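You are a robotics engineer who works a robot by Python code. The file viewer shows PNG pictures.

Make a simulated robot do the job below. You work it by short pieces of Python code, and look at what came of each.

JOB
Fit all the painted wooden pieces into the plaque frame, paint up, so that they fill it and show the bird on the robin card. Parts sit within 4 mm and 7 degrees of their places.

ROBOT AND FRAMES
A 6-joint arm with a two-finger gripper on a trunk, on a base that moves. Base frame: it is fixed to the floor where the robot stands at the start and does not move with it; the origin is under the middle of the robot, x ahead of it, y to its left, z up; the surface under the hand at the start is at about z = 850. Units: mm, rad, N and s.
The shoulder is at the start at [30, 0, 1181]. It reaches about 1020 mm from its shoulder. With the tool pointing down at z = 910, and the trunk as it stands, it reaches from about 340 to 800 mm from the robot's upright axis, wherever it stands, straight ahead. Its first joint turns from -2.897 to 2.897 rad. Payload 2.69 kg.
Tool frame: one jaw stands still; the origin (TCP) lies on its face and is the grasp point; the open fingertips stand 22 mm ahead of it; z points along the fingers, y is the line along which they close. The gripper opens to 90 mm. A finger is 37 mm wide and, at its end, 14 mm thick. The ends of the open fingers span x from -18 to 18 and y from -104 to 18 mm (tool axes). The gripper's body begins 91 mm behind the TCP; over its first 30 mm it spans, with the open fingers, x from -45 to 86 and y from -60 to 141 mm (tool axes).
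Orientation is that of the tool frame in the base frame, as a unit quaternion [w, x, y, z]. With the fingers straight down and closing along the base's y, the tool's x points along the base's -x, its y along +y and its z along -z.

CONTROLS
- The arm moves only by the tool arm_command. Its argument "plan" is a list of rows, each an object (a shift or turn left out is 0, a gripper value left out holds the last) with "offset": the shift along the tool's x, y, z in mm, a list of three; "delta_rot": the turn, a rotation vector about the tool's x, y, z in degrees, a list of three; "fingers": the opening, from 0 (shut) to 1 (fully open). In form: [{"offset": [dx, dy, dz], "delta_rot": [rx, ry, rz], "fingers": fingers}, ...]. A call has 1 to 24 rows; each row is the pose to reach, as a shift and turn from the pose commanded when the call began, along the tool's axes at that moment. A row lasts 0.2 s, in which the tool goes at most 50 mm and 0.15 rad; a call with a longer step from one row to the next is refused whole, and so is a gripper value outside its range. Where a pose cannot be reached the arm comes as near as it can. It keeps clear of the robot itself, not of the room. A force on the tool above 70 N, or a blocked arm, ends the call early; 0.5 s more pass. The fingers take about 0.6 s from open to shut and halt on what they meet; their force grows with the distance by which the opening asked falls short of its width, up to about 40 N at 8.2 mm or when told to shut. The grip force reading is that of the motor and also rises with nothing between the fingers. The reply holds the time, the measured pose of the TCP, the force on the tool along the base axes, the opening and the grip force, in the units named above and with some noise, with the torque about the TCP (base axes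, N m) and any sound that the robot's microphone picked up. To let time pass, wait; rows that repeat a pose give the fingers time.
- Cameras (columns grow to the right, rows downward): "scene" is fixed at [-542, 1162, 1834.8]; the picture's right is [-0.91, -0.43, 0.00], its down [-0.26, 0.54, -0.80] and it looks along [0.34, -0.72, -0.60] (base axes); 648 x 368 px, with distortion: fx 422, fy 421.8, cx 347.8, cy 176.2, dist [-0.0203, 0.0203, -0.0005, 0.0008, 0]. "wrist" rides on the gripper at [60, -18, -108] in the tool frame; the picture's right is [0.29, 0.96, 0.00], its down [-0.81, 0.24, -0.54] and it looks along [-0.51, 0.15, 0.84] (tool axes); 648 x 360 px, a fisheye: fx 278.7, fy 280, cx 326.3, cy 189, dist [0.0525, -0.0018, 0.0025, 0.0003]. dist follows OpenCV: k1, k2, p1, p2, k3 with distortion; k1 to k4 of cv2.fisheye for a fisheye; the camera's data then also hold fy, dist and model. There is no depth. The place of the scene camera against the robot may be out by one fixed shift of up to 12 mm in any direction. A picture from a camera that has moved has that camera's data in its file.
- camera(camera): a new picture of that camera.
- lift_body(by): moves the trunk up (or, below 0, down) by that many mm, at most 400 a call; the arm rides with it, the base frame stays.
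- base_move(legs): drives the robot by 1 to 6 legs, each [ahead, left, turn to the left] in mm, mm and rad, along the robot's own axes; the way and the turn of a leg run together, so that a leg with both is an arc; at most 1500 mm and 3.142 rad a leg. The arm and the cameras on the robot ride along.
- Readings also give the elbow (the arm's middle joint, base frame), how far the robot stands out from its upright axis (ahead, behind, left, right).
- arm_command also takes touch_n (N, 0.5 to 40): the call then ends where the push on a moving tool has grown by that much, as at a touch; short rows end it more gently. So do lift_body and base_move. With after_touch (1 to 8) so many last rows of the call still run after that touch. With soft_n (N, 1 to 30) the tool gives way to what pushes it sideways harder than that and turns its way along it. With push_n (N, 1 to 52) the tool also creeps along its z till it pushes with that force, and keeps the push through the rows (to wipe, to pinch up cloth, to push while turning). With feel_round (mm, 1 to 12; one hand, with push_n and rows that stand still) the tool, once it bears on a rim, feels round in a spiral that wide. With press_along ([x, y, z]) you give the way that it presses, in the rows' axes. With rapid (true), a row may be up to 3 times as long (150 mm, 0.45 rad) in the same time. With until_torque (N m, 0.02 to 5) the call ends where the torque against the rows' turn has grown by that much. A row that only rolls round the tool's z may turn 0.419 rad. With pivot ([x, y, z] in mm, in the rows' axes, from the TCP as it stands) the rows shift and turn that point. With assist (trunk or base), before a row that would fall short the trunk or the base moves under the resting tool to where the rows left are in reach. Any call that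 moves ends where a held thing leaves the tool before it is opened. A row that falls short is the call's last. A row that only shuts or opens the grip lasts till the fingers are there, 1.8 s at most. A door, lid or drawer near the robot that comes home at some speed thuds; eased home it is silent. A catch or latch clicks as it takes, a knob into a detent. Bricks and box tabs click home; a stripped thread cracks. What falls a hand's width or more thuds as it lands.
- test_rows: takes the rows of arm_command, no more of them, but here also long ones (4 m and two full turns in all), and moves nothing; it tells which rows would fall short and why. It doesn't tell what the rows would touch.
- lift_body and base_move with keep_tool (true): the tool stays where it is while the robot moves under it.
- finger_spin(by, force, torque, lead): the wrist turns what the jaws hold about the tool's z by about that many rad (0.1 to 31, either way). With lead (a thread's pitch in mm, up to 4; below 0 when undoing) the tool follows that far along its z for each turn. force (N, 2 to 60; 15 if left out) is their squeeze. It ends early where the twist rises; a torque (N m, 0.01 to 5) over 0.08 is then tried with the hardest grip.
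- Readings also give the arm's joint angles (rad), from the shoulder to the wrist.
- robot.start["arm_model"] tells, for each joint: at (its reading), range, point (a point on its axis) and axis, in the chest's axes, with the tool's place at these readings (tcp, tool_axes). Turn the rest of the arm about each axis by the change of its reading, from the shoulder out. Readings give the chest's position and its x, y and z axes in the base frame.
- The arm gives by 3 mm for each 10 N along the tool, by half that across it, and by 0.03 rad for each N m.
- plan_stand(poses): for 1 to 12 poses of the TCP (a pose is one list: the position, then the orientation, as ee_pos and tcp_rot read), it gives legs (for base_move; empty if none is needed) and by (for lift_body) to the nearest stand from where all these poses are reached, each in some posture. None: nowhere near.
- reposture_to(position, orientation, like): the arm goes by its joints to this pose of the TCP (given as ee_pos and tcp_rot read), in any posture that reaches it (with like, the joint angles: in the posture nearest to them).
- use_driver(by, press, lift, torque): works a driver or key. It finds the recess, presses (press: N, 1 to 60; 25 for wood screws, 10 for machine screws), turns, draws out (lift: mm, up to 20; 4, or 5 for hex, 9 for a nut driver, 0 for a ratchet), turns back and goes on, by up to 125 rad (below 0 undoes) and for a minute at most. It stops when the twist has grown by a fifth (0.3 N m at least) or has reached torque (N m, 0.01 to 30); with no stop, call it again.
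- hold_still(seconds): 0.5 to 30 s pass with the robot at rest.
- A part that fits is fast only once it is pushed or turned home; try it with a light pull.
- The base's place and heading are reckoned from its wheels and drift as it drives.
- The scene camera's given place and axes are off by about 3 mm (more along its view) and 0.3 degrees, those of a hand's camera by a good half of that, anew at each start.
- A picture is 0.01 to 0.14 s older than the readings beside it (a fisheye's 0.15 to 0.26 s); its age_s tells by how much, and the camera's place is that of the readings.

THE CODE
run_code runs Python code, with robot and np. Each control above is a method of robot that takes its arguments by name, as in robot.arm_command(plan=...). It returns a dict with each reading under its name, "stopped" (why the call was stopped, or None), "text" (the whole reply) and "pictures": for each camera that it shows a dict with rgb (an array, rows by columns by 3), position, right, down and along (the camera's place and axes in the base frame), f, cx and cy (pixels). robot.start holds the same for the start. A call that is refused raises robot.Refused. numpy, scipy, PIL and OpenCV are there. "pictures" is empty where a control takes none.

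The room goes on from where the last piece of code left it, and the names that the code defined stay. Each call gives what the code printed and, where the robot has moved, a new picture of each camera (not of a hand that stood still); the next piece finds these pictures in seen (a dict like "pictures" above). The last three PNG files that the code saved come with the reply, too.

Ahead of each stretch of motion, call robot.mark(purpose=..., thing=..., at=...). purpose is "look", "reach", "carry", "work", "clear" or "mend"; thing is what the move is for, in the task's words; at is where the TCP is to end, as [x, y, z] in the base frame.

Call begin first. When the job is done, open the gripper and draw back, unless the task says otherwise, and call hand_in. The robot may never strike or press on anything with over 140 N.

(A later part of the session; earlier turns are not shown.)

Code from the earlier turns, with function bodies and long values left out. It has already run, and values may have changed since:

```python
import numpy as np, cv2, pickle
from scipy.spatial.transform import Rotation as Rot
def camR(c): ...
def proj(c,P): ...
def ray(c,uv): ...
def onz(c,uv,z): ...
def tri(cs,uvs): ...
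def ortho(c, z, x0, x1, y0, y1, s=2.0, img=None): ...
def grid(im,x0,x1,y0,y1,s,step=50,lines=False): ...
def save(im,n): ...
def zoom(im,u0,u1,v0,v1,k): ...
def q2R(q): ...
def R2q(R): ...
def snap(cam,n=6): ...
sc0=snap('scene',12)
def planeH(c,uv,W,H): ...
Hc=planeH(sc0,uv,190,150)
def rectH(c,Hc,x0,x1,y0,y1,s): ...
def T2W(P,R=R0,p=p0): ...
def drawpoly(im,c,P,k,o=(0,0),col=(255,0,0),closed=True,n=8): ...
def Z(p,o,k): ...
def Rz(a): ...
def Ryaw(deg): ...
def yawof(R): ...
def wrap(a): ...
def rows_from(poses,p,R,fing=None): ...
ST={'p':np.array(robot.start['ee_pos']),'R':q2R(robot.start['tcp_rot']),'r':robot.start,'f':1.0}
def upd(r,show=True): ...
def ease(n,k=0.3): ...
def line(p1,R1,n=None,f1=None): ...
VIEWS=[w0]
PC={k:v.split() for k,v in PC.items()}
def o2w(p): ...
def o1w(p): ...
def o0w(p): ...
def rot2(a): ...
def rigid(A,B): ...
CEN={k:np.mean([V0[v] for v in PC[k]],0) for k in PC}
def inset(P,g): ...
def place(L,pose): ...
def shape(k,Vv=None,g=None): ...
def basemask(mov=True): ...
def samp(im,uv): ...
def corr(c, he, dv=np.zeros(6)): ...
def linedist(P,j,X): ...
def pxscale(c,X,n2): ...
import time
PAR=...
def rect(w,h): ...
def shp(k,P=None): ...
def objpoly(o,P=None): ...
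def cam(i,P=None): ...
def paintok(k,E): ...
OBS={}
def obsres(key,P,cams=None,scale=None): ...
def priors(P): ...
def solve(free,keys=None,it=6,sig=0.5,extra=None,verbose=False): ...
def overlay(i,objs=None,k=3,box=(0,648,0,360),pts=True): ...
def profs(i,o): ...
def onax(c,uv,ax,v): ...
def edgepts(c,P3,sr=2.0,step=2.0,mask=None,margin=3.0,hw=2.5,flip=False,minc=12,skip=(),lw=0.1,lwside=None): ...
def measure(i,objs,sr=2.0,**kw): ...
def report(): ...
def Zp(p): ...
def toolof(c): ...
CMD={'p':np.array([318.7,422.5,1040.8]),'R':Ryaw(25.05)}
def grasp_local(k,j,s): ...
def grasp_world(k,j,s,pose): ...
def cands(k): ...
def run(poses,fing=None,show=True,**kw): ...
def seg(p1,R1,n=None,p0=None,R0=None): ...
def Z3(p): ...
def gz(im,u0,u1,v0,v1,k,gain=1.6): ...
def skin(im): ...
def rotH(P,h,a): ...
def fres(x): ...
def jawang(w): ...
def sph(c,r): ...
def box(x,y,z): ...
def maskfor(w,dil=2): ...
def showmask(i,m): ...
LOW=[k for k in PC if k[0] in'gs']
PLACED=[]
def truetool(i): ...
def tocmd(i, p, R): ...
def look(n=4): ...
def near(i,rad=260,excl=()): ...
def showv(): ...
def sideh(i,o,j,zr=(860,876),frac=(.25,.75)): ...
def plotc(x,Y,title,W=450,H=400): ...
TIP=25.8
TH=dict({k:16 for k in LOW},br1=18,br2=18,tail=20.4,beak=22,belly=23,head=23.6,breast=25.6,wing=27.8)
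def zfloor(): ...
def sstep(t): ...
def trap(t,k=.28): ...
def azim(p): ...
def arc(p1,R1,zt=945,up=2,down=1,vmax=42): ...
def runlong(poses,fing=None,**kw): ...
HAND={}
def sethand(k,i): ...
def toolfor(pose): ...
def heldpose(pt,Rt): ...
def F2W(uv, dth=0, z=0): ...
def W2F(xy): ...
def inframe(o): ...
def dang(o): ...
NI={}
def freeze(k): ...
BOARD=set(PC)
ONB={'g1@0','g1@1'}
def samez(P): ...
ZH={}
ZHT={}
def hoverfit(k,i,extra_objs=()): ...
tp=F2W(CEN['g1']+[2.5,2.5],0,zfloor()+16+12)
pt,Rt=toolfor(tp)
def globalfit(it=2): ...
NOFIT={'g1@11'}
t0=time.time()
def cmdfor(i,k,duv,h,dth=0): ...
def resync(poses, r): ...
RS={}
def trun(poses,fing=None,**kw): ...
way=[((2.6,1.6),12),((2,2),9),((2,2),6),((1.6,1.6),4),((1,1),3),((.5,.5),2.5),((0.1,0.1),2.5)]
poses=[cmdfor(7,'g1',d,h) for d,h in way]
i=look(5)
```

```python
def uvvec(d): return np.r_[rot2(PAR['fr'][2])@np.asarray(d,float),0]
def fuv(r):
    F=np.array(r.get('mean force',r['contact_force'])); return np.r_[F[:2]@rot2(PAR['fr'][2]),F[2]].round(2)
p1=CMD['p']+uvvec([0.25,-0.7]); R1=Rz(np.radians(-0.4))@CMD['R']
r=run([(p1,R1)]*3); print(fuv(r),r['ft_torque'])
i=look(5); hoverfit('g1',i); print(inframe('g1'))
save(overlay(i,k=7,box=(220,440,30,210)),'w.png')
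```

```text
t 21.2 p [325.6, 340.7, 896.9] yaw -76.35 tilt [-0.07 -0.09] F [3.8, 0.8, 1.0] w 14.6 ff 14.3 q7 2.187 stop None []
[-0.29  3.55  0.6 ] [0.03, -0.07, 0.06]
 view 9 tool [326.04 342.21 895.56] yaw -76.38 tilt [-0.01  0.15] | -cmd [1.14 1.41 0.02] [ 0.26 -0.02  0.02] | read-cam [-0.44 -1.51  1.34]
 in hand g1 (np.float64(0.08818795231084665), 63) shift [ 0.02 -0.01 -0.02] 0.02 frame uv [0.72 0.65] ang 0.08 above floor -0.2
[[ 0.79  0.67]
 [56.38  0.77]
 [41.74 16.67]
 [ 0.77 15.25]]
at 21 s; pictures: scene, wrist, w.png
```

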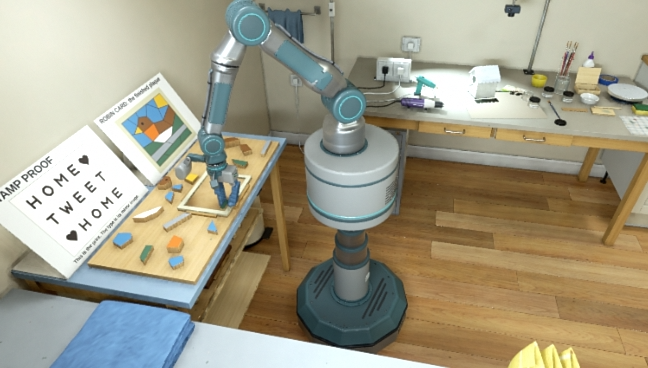

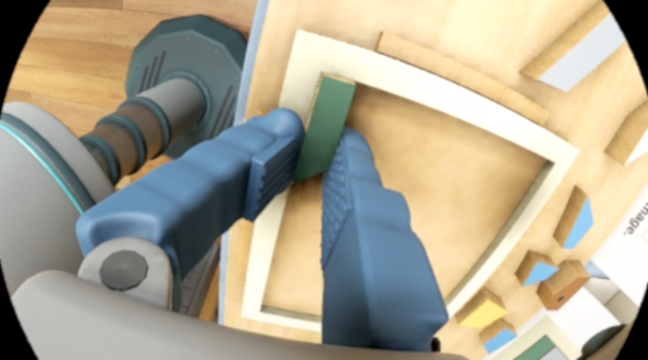

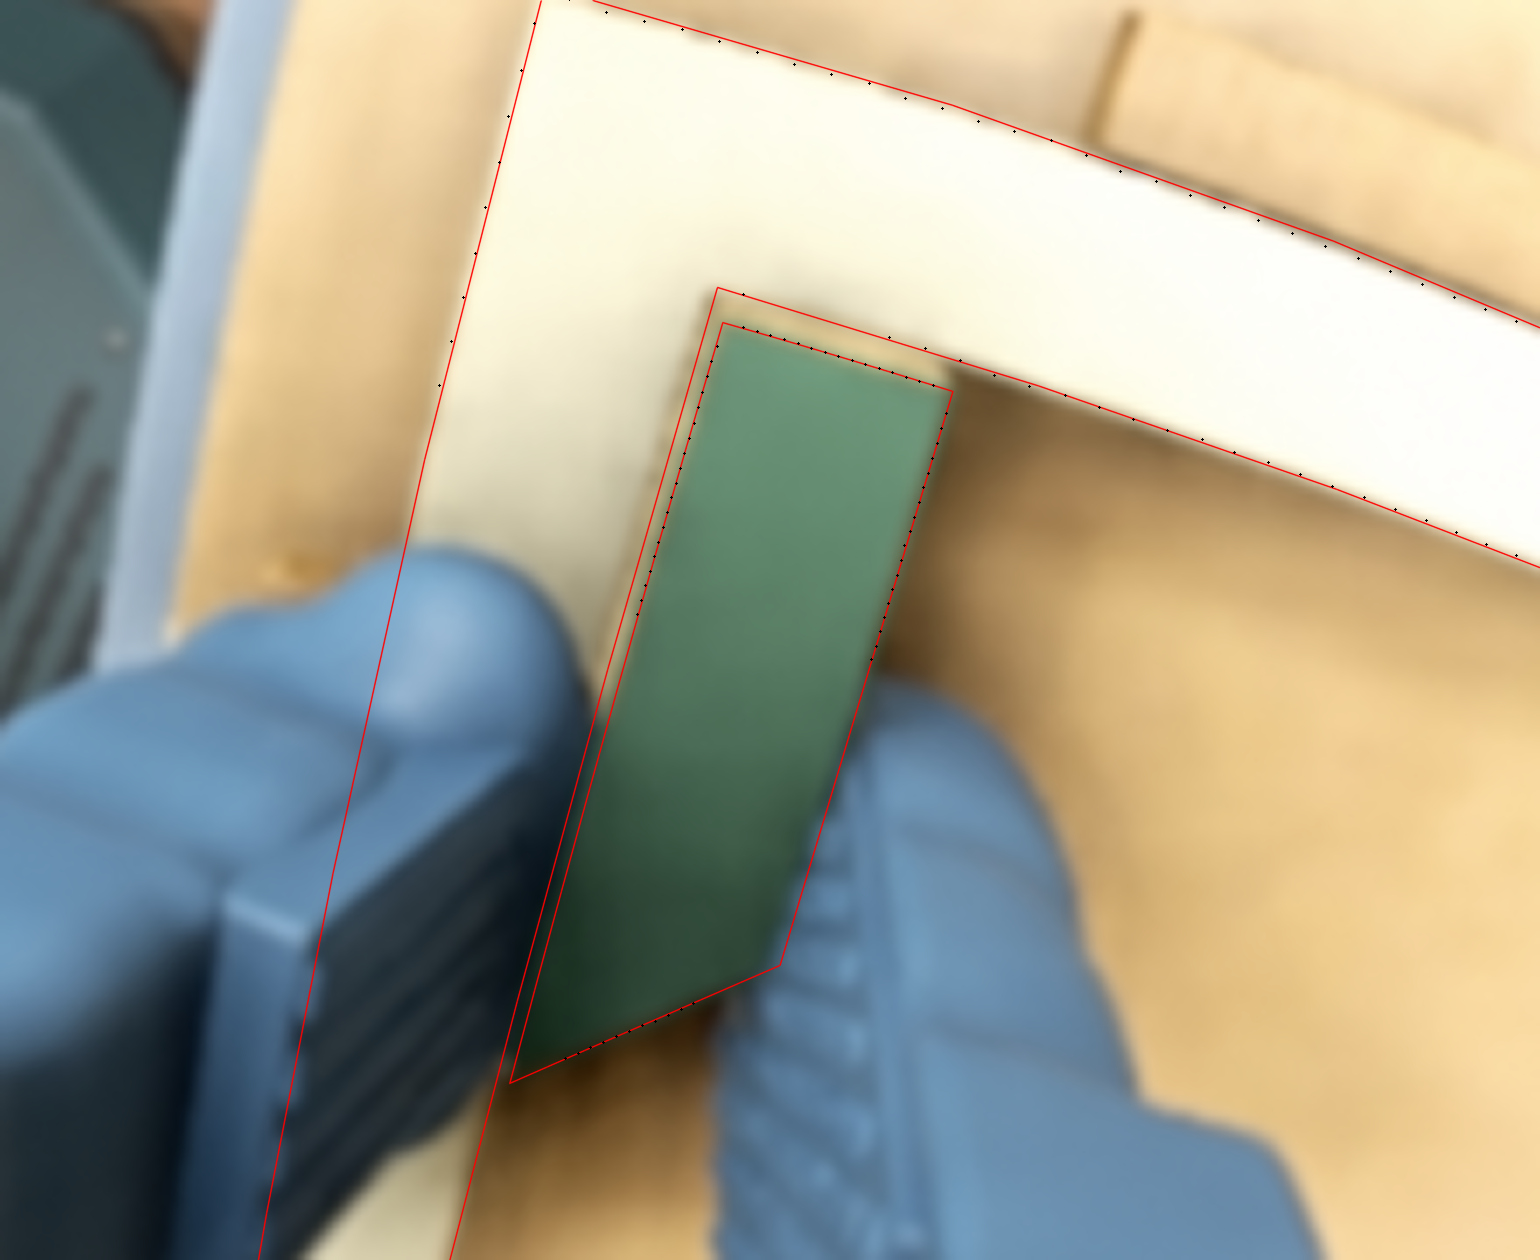

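```python
def release(k,i,dw=8,lift=30,back=1.5):
    w=ST['r']['width']; f=min(1,(w+dw)/90); y=CMD['R'][:,1].copy(); y[2]=0
    p=CMD['p'].copy(); R=CMD['R']
    poses=[(p,R),(p+y*back*.5,R),(p+y*back+[0,0,lift*.15],R),(p+y*back+[0,0,lift*.6],R),(p+y*back+[0,0,lift],R)]
    robot.mark(purpose='clear',thing=NAME[k],at=poses[-1][0].tolist())
    r=run(poses,[f]*5); NOFIT.add(freeze(k)); HAND.clear(); PLACED.append(k); PAR['p_'+k][3]=zfloor()+TH[k]
    return r
NAME=dict(g1='green bottom-left piece',g2='green bottom-middle piece',g3='green bottom-right piece',br1='grey left branch piece',br2='grey right branch piece',g4='green left piece',g5='green right piece',
 belly='white belly piece',breast='orange breast piece',wing='brown wing piece',tail='brown tail piece',head='brown head piece',beak='yellow beak piece',s1='blue left sky piece',s2='blue top-left sky piece',
 s3='small blue top sky piece',s4='long blue top sky piece',s5='blue five-sided sky piece',s6='small blue sky triangle',s7='long blue sky triangle',sun='yellow sun piece')
NOFIT|={f[2:] for f in PAR if f.startswith('p_g1@1') and len(f)>6}
print(NOFIT)
r=release('g1',9)
i=look(6)
def viewfit(i,free=(),sr0=4,rad=300):
    objs=near(i,rad,excl=[HAND.get('k')])
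    for sr in(sr0,2,1.5):
        measure(i,objs,sr); ks=[q for q in OBS if q[0]==i or q[1] in free]
        e=solve(['v%d'%i]+['p_'+k for k in free],ks,it=3,sig=max(.3,sr/5),extra=samez)
    return e
print(viewfit(i,['g1'])); print(inframe('g1'),dang('g1'),PAR['p_g1'][3]-zfloor())
save(overlay(i,k=9,box=(260,420,20,170),pts=False),'w.png'); save(zoom(VIEWS[i]['rgb'],260,420,20,170,9),'w2.png')
```

```text
{'g1@14', 'g1@11', 'g1@13'}
t 23.0 p [327.0, 340.4, 928.4] yaw -76.35 tilt [-0.16 -0.02] F [0.0, 0.6, 0.5] w 22.8 ff 0.0 q7 2.183 stop None []
 view 10 tool [327.47 342.84 927.59] yaw -76.32 tilt [-0.13  0.15] | -cmd [1.11 1.69 2.06] [0.26 0.1  0.08] | read-cam [-0.47 -2.44  0.81]
(np.float64(0.3408535004580514), 761)
[[ 0.98 -0.31]
 [56.58 -0.05]
 [41.89 15.81]
 [ 0.92 14.26]] 0.2596325272737374 16.184448315074746
at 23 s; pictures: scene, wrist, w.png, w2.png
```

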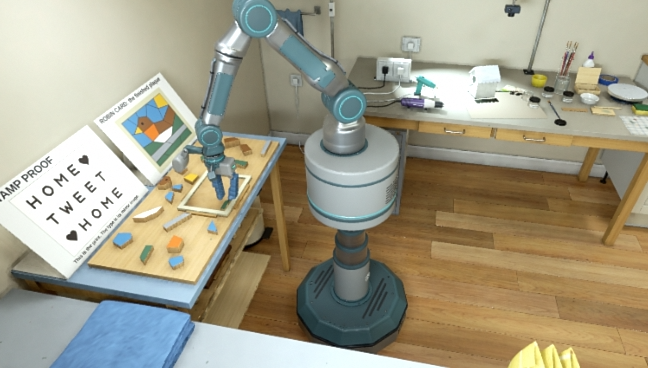

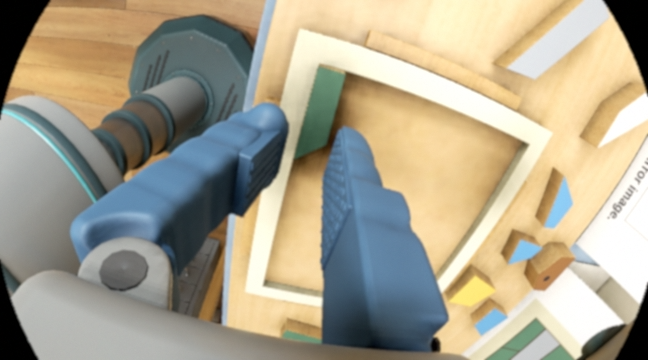

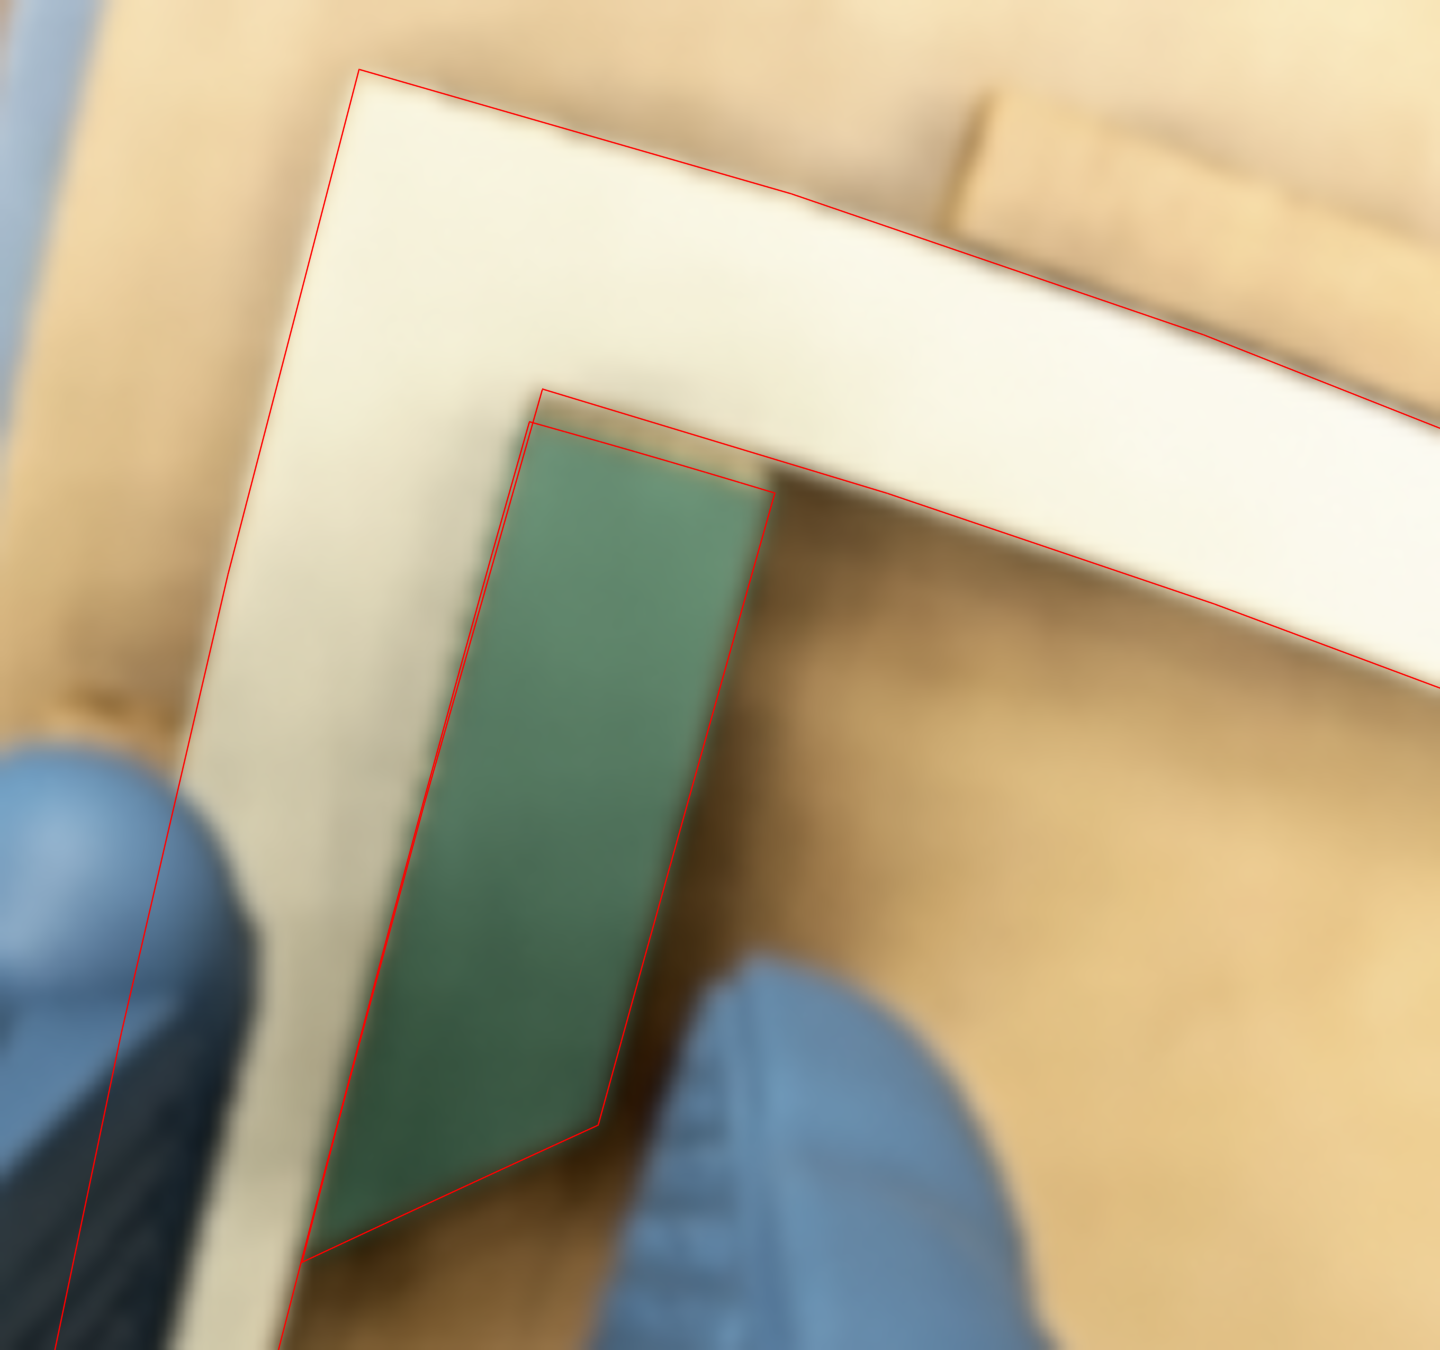

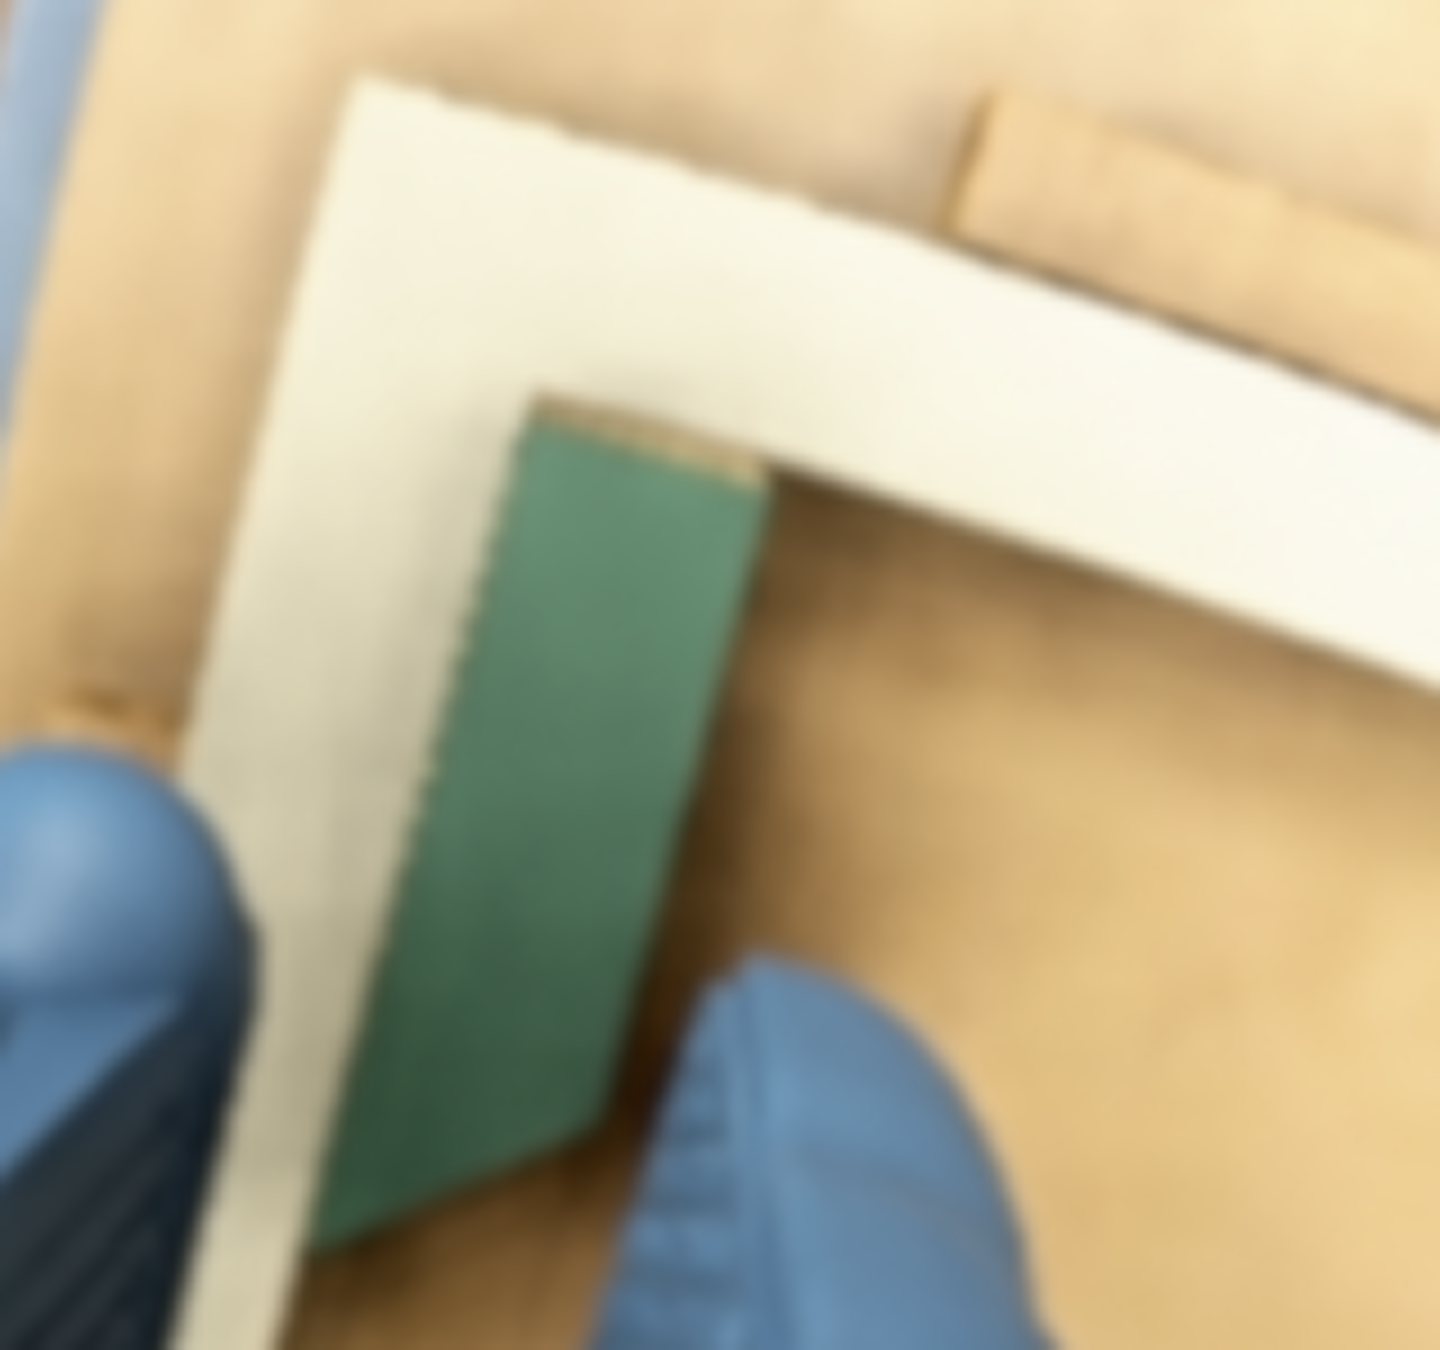

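```python
ex=Hc[:,0]@camR(sc0); ey=Hc[:,1]@camR(sc0); sg=np.sign(Hc[2,2]); ex*=sg/np.linalg.norm(ex); ey*=sg/np.linalg.norm(ey)
print('card right',ex,'up',ey,'slope',np.degrees(np.arcsin(ey[2])))
for n,pp in [('card pic BL',[(1,(856,1005))])]: pass
P,e=tri([cam(0),cam(1)],[Z3((888,716)),Z3((888,716))]) if False else (None,None)
# base line of the cards from wrist views (at table height 850)
for i_,p_ in[(0,(765,662)),(0,(1378,680)),(0,(1408,684)),(0,(1772,676)),(2,(522,725))]:
    print([onz(cam(i_),Z3(p_),z).round(0).tolist() for z in(852,864)])
print(tri([cam(1),cam(10)],[Z3((876,910)),np.array([531.,318])]))
for k in ['g2','g3']: cands(k)
def footprint(G,nw,w,gap=2.5,opn=7):
    ex=np.array([-nw[1],nw[0]])
    f=[G+ex*x+nw*(gap+y) for x,y in[(-16,0),(16,0),(16,15),(-16,15)]]
    m=[G+ex*x-nw*(w+opn+y) for x,y in[(-15,0),(15,0),(21,7),(21,13),(15,20),(-15,20),(-21,13),(-21,7)]]
    return np.array(f),np.array(m)
def pdist(A,B):
    def ccw(P): return P if (P[:,0]*np.roll(P[:,1],-1)-np.roll(P[:,0],-1)*P[:,1]).sum()>0 else P[::-1]
    A,B=ccw(A[:,:2]),ccw(B[:,:2]); sep=-1e9
    for P,Q in((A,B),(B,A)):
        d=np.roll(P,-1,0)-P; d/=np.linalg.norm(d,axis=1)[:,None]; n=np.stack([d[:,1],-d[:,0]],1)
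        sep=max(sep,max(((Q-a)@m).min() for a,m in zip(P,n)))
    if sep<=0: return sep
    best=1e9
    for P,Q in((A,B),(B,A)):
        for a,b in zip(P,np.roll(P,-1,0)):
            t=np.clip((Q-a)@(b-a)/((b-a)@(b-a)),0,1); best=min(best,np.linalg.norm(Q-a-t[:,None]*(b-a),axis=1).min())
    return best
im=np.full((1100,1700,3),255,np.uint8)
def W2I(P): P=np.asarray(P)[...,:2]; return np.stack([(720-P[...,1])*2,(740-P[...,0])*2],-1).astype(np.int32)
for k in list(PC)+['fi','fo']:
    Q=objpoly(k); cv2.polylines(im,[W2I(Q)],True,(0,0,0),1,cv2.LINE_AA)
    if k in PC:
        cv2.putText(im,k,tuple(W2I(Q.mean(0))-[12,0]),0,.45,(255,0,0),1)
        for j in range(len(Q)):
            m=(Q[j]+Q[(j+1)%len(Q)])/2; d=m-Q.mean(0); cv2.putText(im,str(j),tuple(W2I(m+d/np.linalg.norm(d)*4)+[-4,4]),0,.4,(0,0,255),1)
save(im,'map.png')
im=np.full((1000,1250,3),255,np.uint8)
def F2I(P): P=np.asarray(P); return np.stack([P[...,0]*6+50,950-P[...,1]*6],-1).astype(np.int32)
for k in PC:
    Q=shp(k)+CEN[k]; cv2.polylines(im,[F2I(Q)],True,(0,0,0),1,cv2.LINE_AA); cv2.putText(im,k+' %d'%TH[k],tuple(F2I(Q.mean(0))-[25,0]),0,.55,(255,0,0),1)
    for j in range(len(Q)):
        m=(Q[j]+Q[(j+1)%len(Q)])/2; d=m-Q.mean(0); cv2.putText(im,str(j),tuple(F2I(m-d/np.linalg.norm(d)*2.5)+[-4,4]),0,.45,(0,0,255),1)
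save(im,'lay.png')
```

```text
card right [ 0.27 -0.96 -0.02] up [0.48 0.12 0.87] slope 60.43850711441108
[[758.0, -56.0, 852.0], [748.0, -55.0, 864.0]]
[[655.0, 356.0, 852.0], [647.0, 346.0, 864.0]]
[[652.0, 383.0, 852.0], [645.0, 371.0, 864.0]]
[[548.0, 789.0, 852.0], [544.0, 766.0, 864.0]]
[[651.0, 382.0, 852.0], [636.0, 382.0, 864.0]]
(array([685.17, 274.72, 880.1 ]), [array([-0.03, -1.26]), array([1.34, 0.86])])
g2 0 A1 A2 len 63 cen s 34 [('B3', 84, (19.3)), ('B1', -15, (15.9))] pick yaw -82 place yaw 104 az 12
g2 1 A2 B3 len 28 cen s -15 [('A1', -47, (42.9)), ('B1', -47, (64.6))] pick yaw -40 place yaw 147 az 12
g2 2 B3 B1 len 99 cen s 50 [('A1', 85, (16.4)), ('A2', 22, (18.6))] pick yaw 100 place yaw -74 az 12
g2 3 B1 A1 len 22 cen s 38 [('A2', 64, (46.7)), ('B3', 64, (75.1))] pick yaw -130 place yaw 57 az 12
g3 0 A2 A3 len 70 cen s 40 [('B4', 70, (21.0)), ('B3', 21, (19.3))] pick yaw 113 place yaw 104 az 58
g3 1 A3 B4 len 21 cen s 9 [('A2', 0, (70.1)), ('B3', 19, (49.1))] pick yaw -157 place yaw -166 az 58
g3 2 B4 B3 len 49 cen s 30 [('A2', 71, (18.5)), ('A3', 1, (21.0))] pick yaw -64 place yaw -74 az 58
g3 3 B3 A2 len 28 cen s -8 [('A3', -23, (47.5)), ('B4', -37, (32.0))] pick yaw -24 place yaw -33 az 58
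at 23 s; pictures: map.png, lay.png
```

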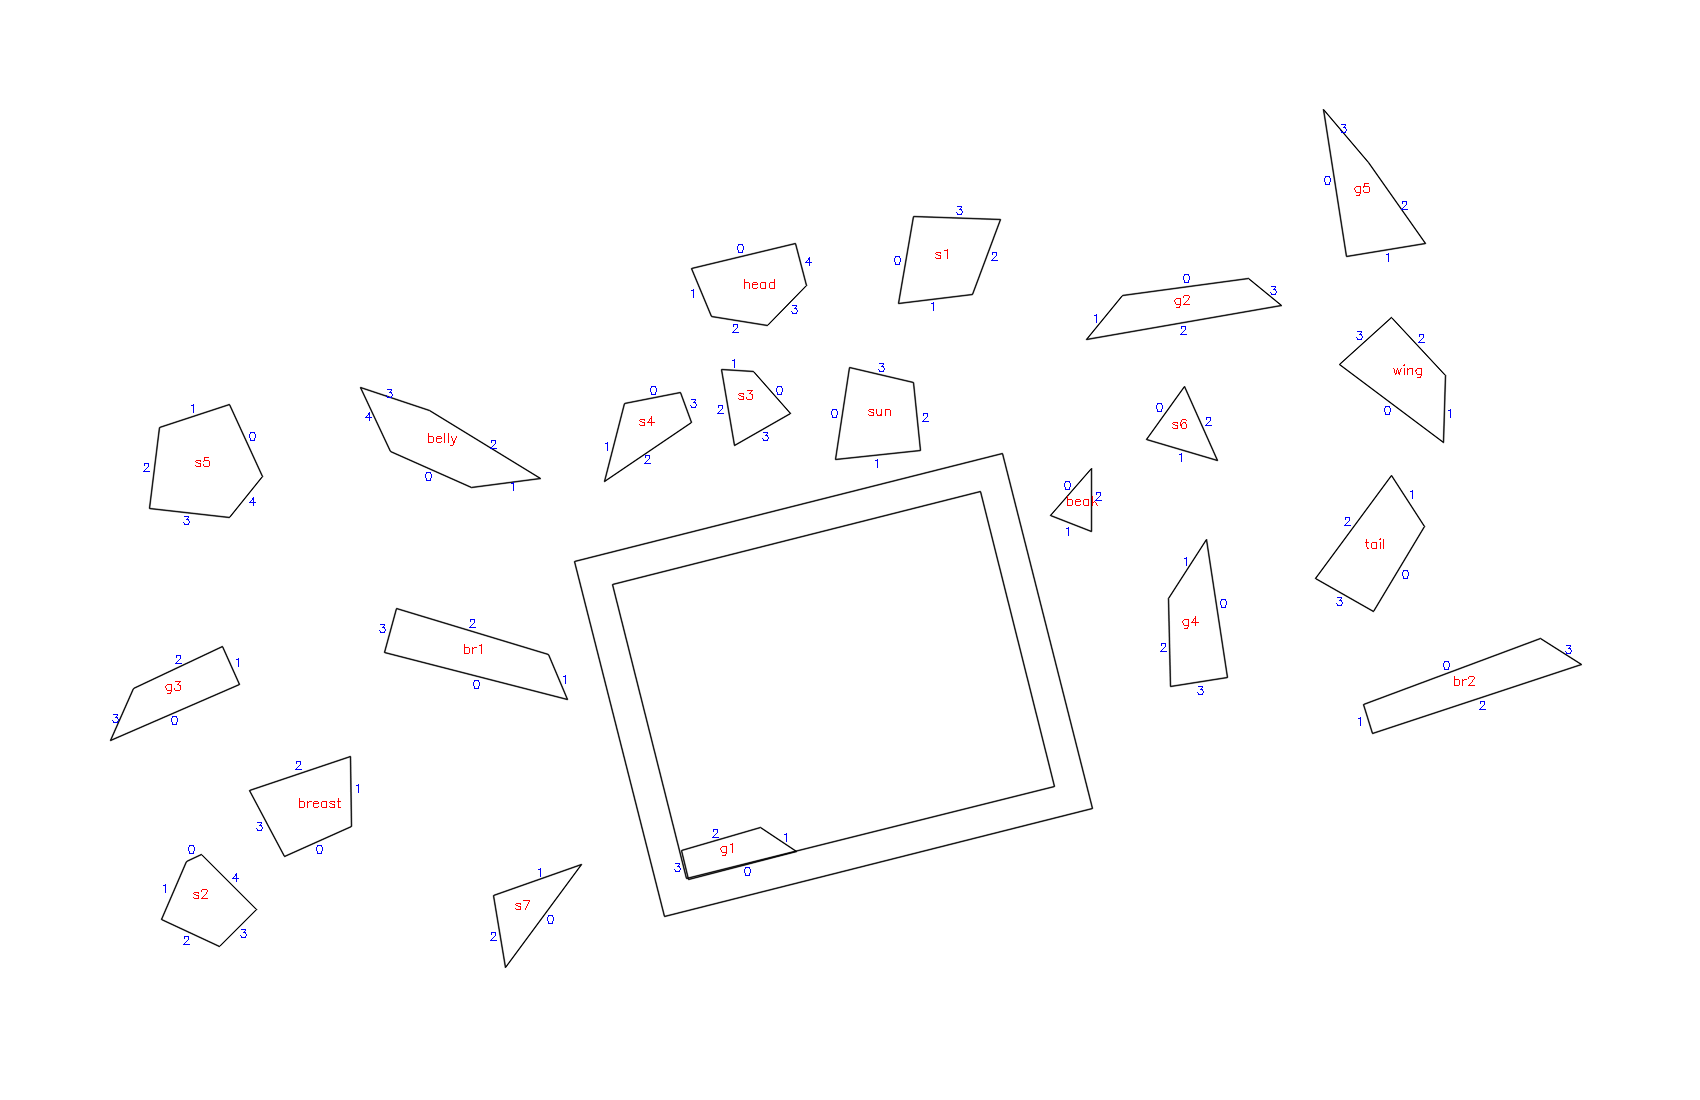

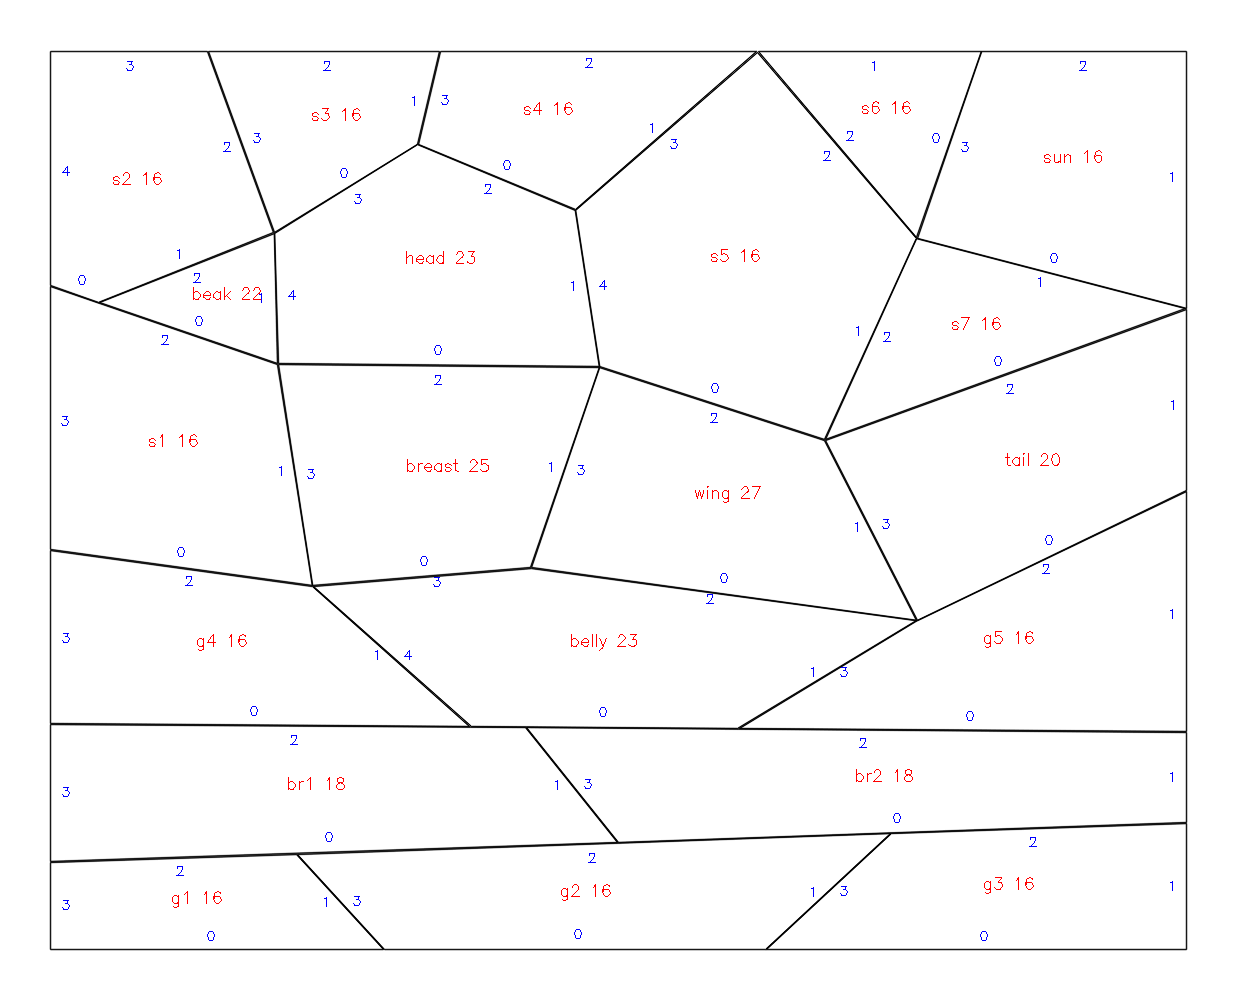

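```python
def hullmask(c,Q,z0,dil=2):
    m=np.zeros((360,648),np.uint8); Q=np.concatenate([np.linspace(a,b,8) for a,b in zip(Q,np.roll(Q,-1,0))]); B=Q.copy(); B[:,2]=z0
    if ((Q-c['position'])@c['along']).min()<-20: return m
    u=proj(c,np.vstack([Q,B])); n=len(Q)
    cv2.fillPoly(m,[np.round(u[:n]).astype(np.int32)],1)
    for j in range(n): cv2.fillConvexPoly(m,np.round(u[[j,(j+1)%n,n+(j+1)%n,n+j]]).astype(np.int32),1)
    return cv2.dilate(m,np.ones((2*dil+1,2*dil+1),np.uint8)) if dil else m
def inside(Q,X):
    d=np.roll(Q,-1,0)-Q; return ((d[None,:,0]*(X[:,None,1]-Q[None,:,1])-d[None,:,1]*(X[:,None,0]-Q[None,:,0]))>=0).all(1)
def colr(k): return 'y' if k in('sun','beak') else k if k in('belly','breast') else 'w' if k in('wing','tail','head') else k[0]
def paintok(k,E):
    r,g,b=E[:,4:7].T; k=k.split('@')[0]
    if k in('fi','fo'): return (np.minimum(r,g)>165)&(r-b<48)&(r>=b-8)
    if k=='belly': return (np.abs(r-b)<0.14*r)&(g>120)
    if k in('sun','beak'): return (g-b>0.28*g)&(r-g<.22*r)&(g>90)
    if k[0]=='g': return (g>r+8)&(g>b)
    if k[0]=='s': return (b>r*1.2)&(b>100)
    if k in('br1','br2'): return (np.abs(r-b)<28)&(g>90)
    if k=='breast': return (r>120)&(r-g>.16*r)&(r-b>.4*r)
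    return (r-g>.2*r)&(r<235)&(r-b>.36*r)&(r>70)
def measure(i,objs,sr=2.0,**kw):
    c=cam(i); held=HAND.get('k')
    for o in objs:
        b=o.split('@')[0]; fr=o in('fi','fo'); Q=objpoly(o); m=VIEWS[i]['mask'].copy()
        for k in PC:
            if k==o or PAR['p_'+k][3]<Q[0,2]+1: continue
            if not fr and np.linalg.norm(PAR['p_'+k][:2]-Q[:,:2].mean(0))>130: continue
            if fr and k in BOARD: continue
            m|=hullmask(c,objpoly(k),max(Q[0,2],PAR['p_'+k][3]-TH[k]),1)
        E=edgepts(c,Q,sr=sr,mask=m,flip=(o=='fi'),step=4 if fr else 2,lw=.25 if b in('wing','tail','head') else .1,lwside=2 if fr else None,hw=2.0 if fr else 2.5,**kw)
        if len(E): E=E[paintok(o,E)]
        if len(E) and not fr and (o in PLACED or o==held):
            X=onz(c,E[:,1:3],Q[0,2]); d,n=linedist(Q[:,:2],E[:,0].astype(int),X); Y=X.copy(); Y[:,:2]+=n*(1.5-d[:,None]); ok=np.ones(len(E),bool)
            for k in PLACED+([held] if held else []):
                if k!=o and colr(k)==colr(b) and PAR['p_'+k][3]<Q[0,2]+1:
                    Yk=onz(c,proj(c,Y),PAR['p_'+k][3]); ok&=~(inside(inset(objpoly(k)[:,:2],-.7),Yk))
            E=E[ok]
        if len(E)>=3: OBS[(i,o)]=E
        else: OBS.pop((i,o),None)
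GR={}
def gdef(k,j,s,vertex=False):
    # pad flat on edge j at s; or (vertex) the moving bar flat on edge j at s and the pad on the far corner
    G,n,e=grasp_local(k,j,s); L=shp(k)
    # width across the fingers' span
    pts=np.concatenate([np.linspace(a,b,60) for a,b in zip(L,np.roll(L,-1,0))]); near_=np.abs((pts-G)@e)<(15 if vertex else 12)
    w=(-(pts[near_]-G)@n).max()
    if vertex: G=G-n*w; n=-n
    return G,n,w
def gworld(k,pose=None):
    pose=PAR['p_'+k] if pose is None else pose
    G,n,w=gdef(k,*GR[k]); Rr=rot2(pose[2]); nw=Rr@n
    return Rr@G+pose[:2],wrap(np.degrees(np.arctan2(nw[1],nw[0]))-90),nw,w
def cardclear(p,R):
    B=np.vstack([box((-45,86),(-60,40),(-91,)),box((-35,35),(40,141),(-91,)),box((-20,20),(-75,18),(20,))])@R.T+p
    return (708+(B[:,2]-864)*.577-B[:,:2]@[.97,.244]).min()
def checkg(k):
    G,psi,nw,w=gworld(k); f,m=footprint(G,nw,w); others=[o for o in BOARD if o!=k]+['fo']
    df=min((round(pdist(f,objpoly(o)),1),o) for o in others); dm=min((round(pdist(m,objpoly(o)),1),o) for o in others)
    G2,psi2,nw2,_=gworld(k,F2W(CEN[k]+[.2,1]))
    f2,m2=footprint(G2,nw2,w,0,0)
    print(k,'w %.1f'%w,'pick r %.0f yaw %.0f q7 %.0f'%(np.linalg.norm(G),psi,wrap(azim(G)-psi)),'place r %.0f yaw %.0f q7 %.0f'%(np.linalg.norm(G2),psi2,wrap(azim(G2)-psi2)),'fixed',df[1],df[0],'moving',dm[1],dm[0],'card %.0f'%cardclear(np.r_[G,890],Ryaw(psi)))
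GR.update(g3=(2,26),g2=(2,50),br1=(2,36),br2=(2,54),g4=(2,22),g5=(2,20),s1=(1,20),s2=(2,14),s3=(0,14),s4=(2,31),s6=(1,14),sun=(0,31),s7=(0,27),tail=(2,38),s5=(0,14),beak=(1,11),belly=(0,16),head=(0,23,True),wing=(2,22),breast=(2,32))
for k in GR: checkg(k)
def approach(k,zt=945):
    G,psi,nw,w=gworld(k); top=PAR['p_'+k][3]
    f,m=footprint(G,nw,w,3,12)
    hi=max([top]+[PAR['p_'+o][3] for o in BOARD if min(pdist(f,objpoly(o)),pdist(m,objpoly(o)))<8])
    tgt=np.r_[G+nw*3.5,hi+TIP+10]; poses=arc(tgt,Ryaw(psi),zt=zt,up=0 if CMD['p'][2]>925 else 1); N=len(poses)
    assert min(cardclear(*q) for q in poses)>0
    f1=min(1,(w+10)/90); fing=[ST['f'] if j<1 else f1 for j in range(N)]
    if abs(f1-ST['f'])*90<3.2: fing=[ST['f']]*N
    robot.mark(purpose='reach',thing=NAME[k],at=tgt.tolist())
    r=runlong(poses,fing); i=look(5); boardfit(i,k); return i
def boardfit(i,k,sr0=6):
    objs=[o for o in BOARD if np.linalg.norm(PAR['p_'+o][:2]-VIEWS[i]['p'][:2])<260]; old=PAR['p_'+k].copy()
    if k not in objs: objs.append(k)
    ks=lambda:[q for q in OBS if q[0]==i]
    for sr in(sr0,3):
        measure(i,objs,sr); e=solve(['v%d'%i],ks(),it=3,sig=max(.3,sr/5))
    for rep in range(2):
        measure(i,objs,2); e=solve(['v%d'%i]+['p_'+o for o in objs],[q for q in OBS if q[1] in objs],it=2,sig=.3,extra=samez)
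    d,s=obsres((i,k),PAR) if (i,k) in OBS else (np.zeros(0),1); E=OBS.get((i,k),np.zeros((0,10)))
    pt,Rt=truetool(i)
    print(' fit',np.round(e,2),k,'pts',len(d),'edge res mm',{j:round(float(np.median(d[E[:,0]==j])),2) for j in sorted(set(E[:,0].astype(int).tolist()))},'moved',(PAR['p_'+k]-old)[[0,1,3]].round(2),'dv',(PAR['v%d'%i][:3]@camR(VIEWS[i])).round(1))
    print(' in tool',((objpoly(k)-pt)@Rt).round(1).tolist())
OBS={q:v for q,v in OBS.items() if not(q[0]>=8 and q[1] in BOARD)}
i=approach('g3'); save(overlay(i),'w.png')
```

```text
g3 w 20.5 pick r 751 yaw -64 q7 122 place r 424 yaw -74 q7 106 fixed s5 54.9 moving breast 23.2 card 83
g2 w 18.0 pick r 593 yaw 100 q7 -87 place r 450 yaw -74 q7 115 fixed s6 13.8 moving s6 56.3 card 43
br1 w 21.5 pick r 640 yaw -107 q7 155 place r 489 yaw -76 q7 121 fixed fo 32.2 moving breast 40.8 card 109
br2 w 17.8 pick r 390 yaw 108 q7 -111 place r 449 yaw -76 q7 111 fixed tail 63.0 moving tail 22.5 card 261
g4 w 27.7 pick r 440 yaw 1 q7 16 place r 523 yaw -84 q7 129 fixed fo 37.3 moving tail 24.1 card 249
g5 w 36.0 pick r 635 yaw -145 q7 147 place r 468 yaw -50 q7 79 fixed wing 44.7 moving g2 13.7 card 61
s1 w 42.2 pick r 642 yaw 97 q7 -74 place r 528 yaw -157 q7 -161 fixed sun 22.0 moving head 50.9 card 0
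s2 w 38.0 pick r 684 yaw 65 q7 1 place r 578 yaw -146 q7 -174 fixed breast 58.6 moving breast -0.1 card 221
s3 w 31.4 pick r 638 yaw -139 q7 171 place r 566 yaw 136 q7 -96 fixed head 11.1 moving s4 -5.3 card 72
s4 w 26.3 pick r 649 yaw 124 q7 -87 place r 572 yaw -76 q7 111 fixed s3 17.3 moving head 38.4 card 37
s6 w 31.0 pick r 533 yaw 73 q7 -59 place r 555 yaw -76 q7 106 fixed beak 20.6 moving g2 1.9 card 103
sun w 41.4 pick r 605 yaw -8 q7 38 place r 509 yaw 90 q7 -62 fixed s3 8.5 moving fo -11.3 card 103
s7 w 26.2 pick r 530 yaw 144 q7 -85 place r 498 yaw 124 q7 -94 fixed fo 38.9 moving breast 50.6 card 261
tail w 32.4 pick r 474 yaw -37 q7 42 place r 498 yaw -56 q7 86 fixed g4 45.5 moving br2 23.6 card 175
s5 w 58.0 pick r 786 yaw -156 q7 -155 place r 513 yaw 86 q7 -51 fixed belly 45.8 moving g3 62.7 card 40
beak w 29.4 pick r 513 yaw 70 q7 -49 place r 555 yaw -164 q7 -154 fixed fo 1.5 moving s6 1.8 card 129
belly w 26.5 pick r 720 yaw 66 q7 -21 place r 469 yaw 104 q7 -64 fixed br1 53.2 moving s4 63.4 card 23
head w 36.7 pick r 668 yaw 103 q7 -73 place r 567 yaw -76 q7 114 fixed s3 1.9 moving s3 60.9 card -6
wing w 34.0 pick r 569 yaw -137 q7 138 place r 510 yaw -94 q7 129 fixed g5 25.1 moving tail 19.8 card 123
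breast w 36.5 pick r 674 yaw -71 q7 130 place r 535 yaw -76 q7 116 fixed g3 33.3 moving s2 16.2 card 151
t 26.6 p [409.3, 632.5, 917.1] yaw -64.68 tilt [-0.16 -0.04] F [-0.6, -0.1, 0.5] w 29.7 ff 0.1 q7 2.157 stop None []
 view 11 tool [409.14 633.48 916.13] yaw -64.65 tilt [-0.12 -0.01] | -cmd [ 0.37 -0.12  0.82] [-0.01  0.12 -0.15] | read-cam [ 0.16 -0.98  0.97]
 fit [   0.25 2135.  ] g3 pts 124 edge res mm {0: 0.04, 1: -0.14, 2: 0.53, 3: -0.6} moved [0.05 0.06 0.01] dv [-1.1  0.6 -0.8]
 in tool [[44.4, -21.8, 35.9], [-25.6, -24.5, 36.0], [-26.4, -3.5, 36.0], [22.7, -3.3, 35.9]]
at 27 s; pictures: scene, wrist, w.png
```

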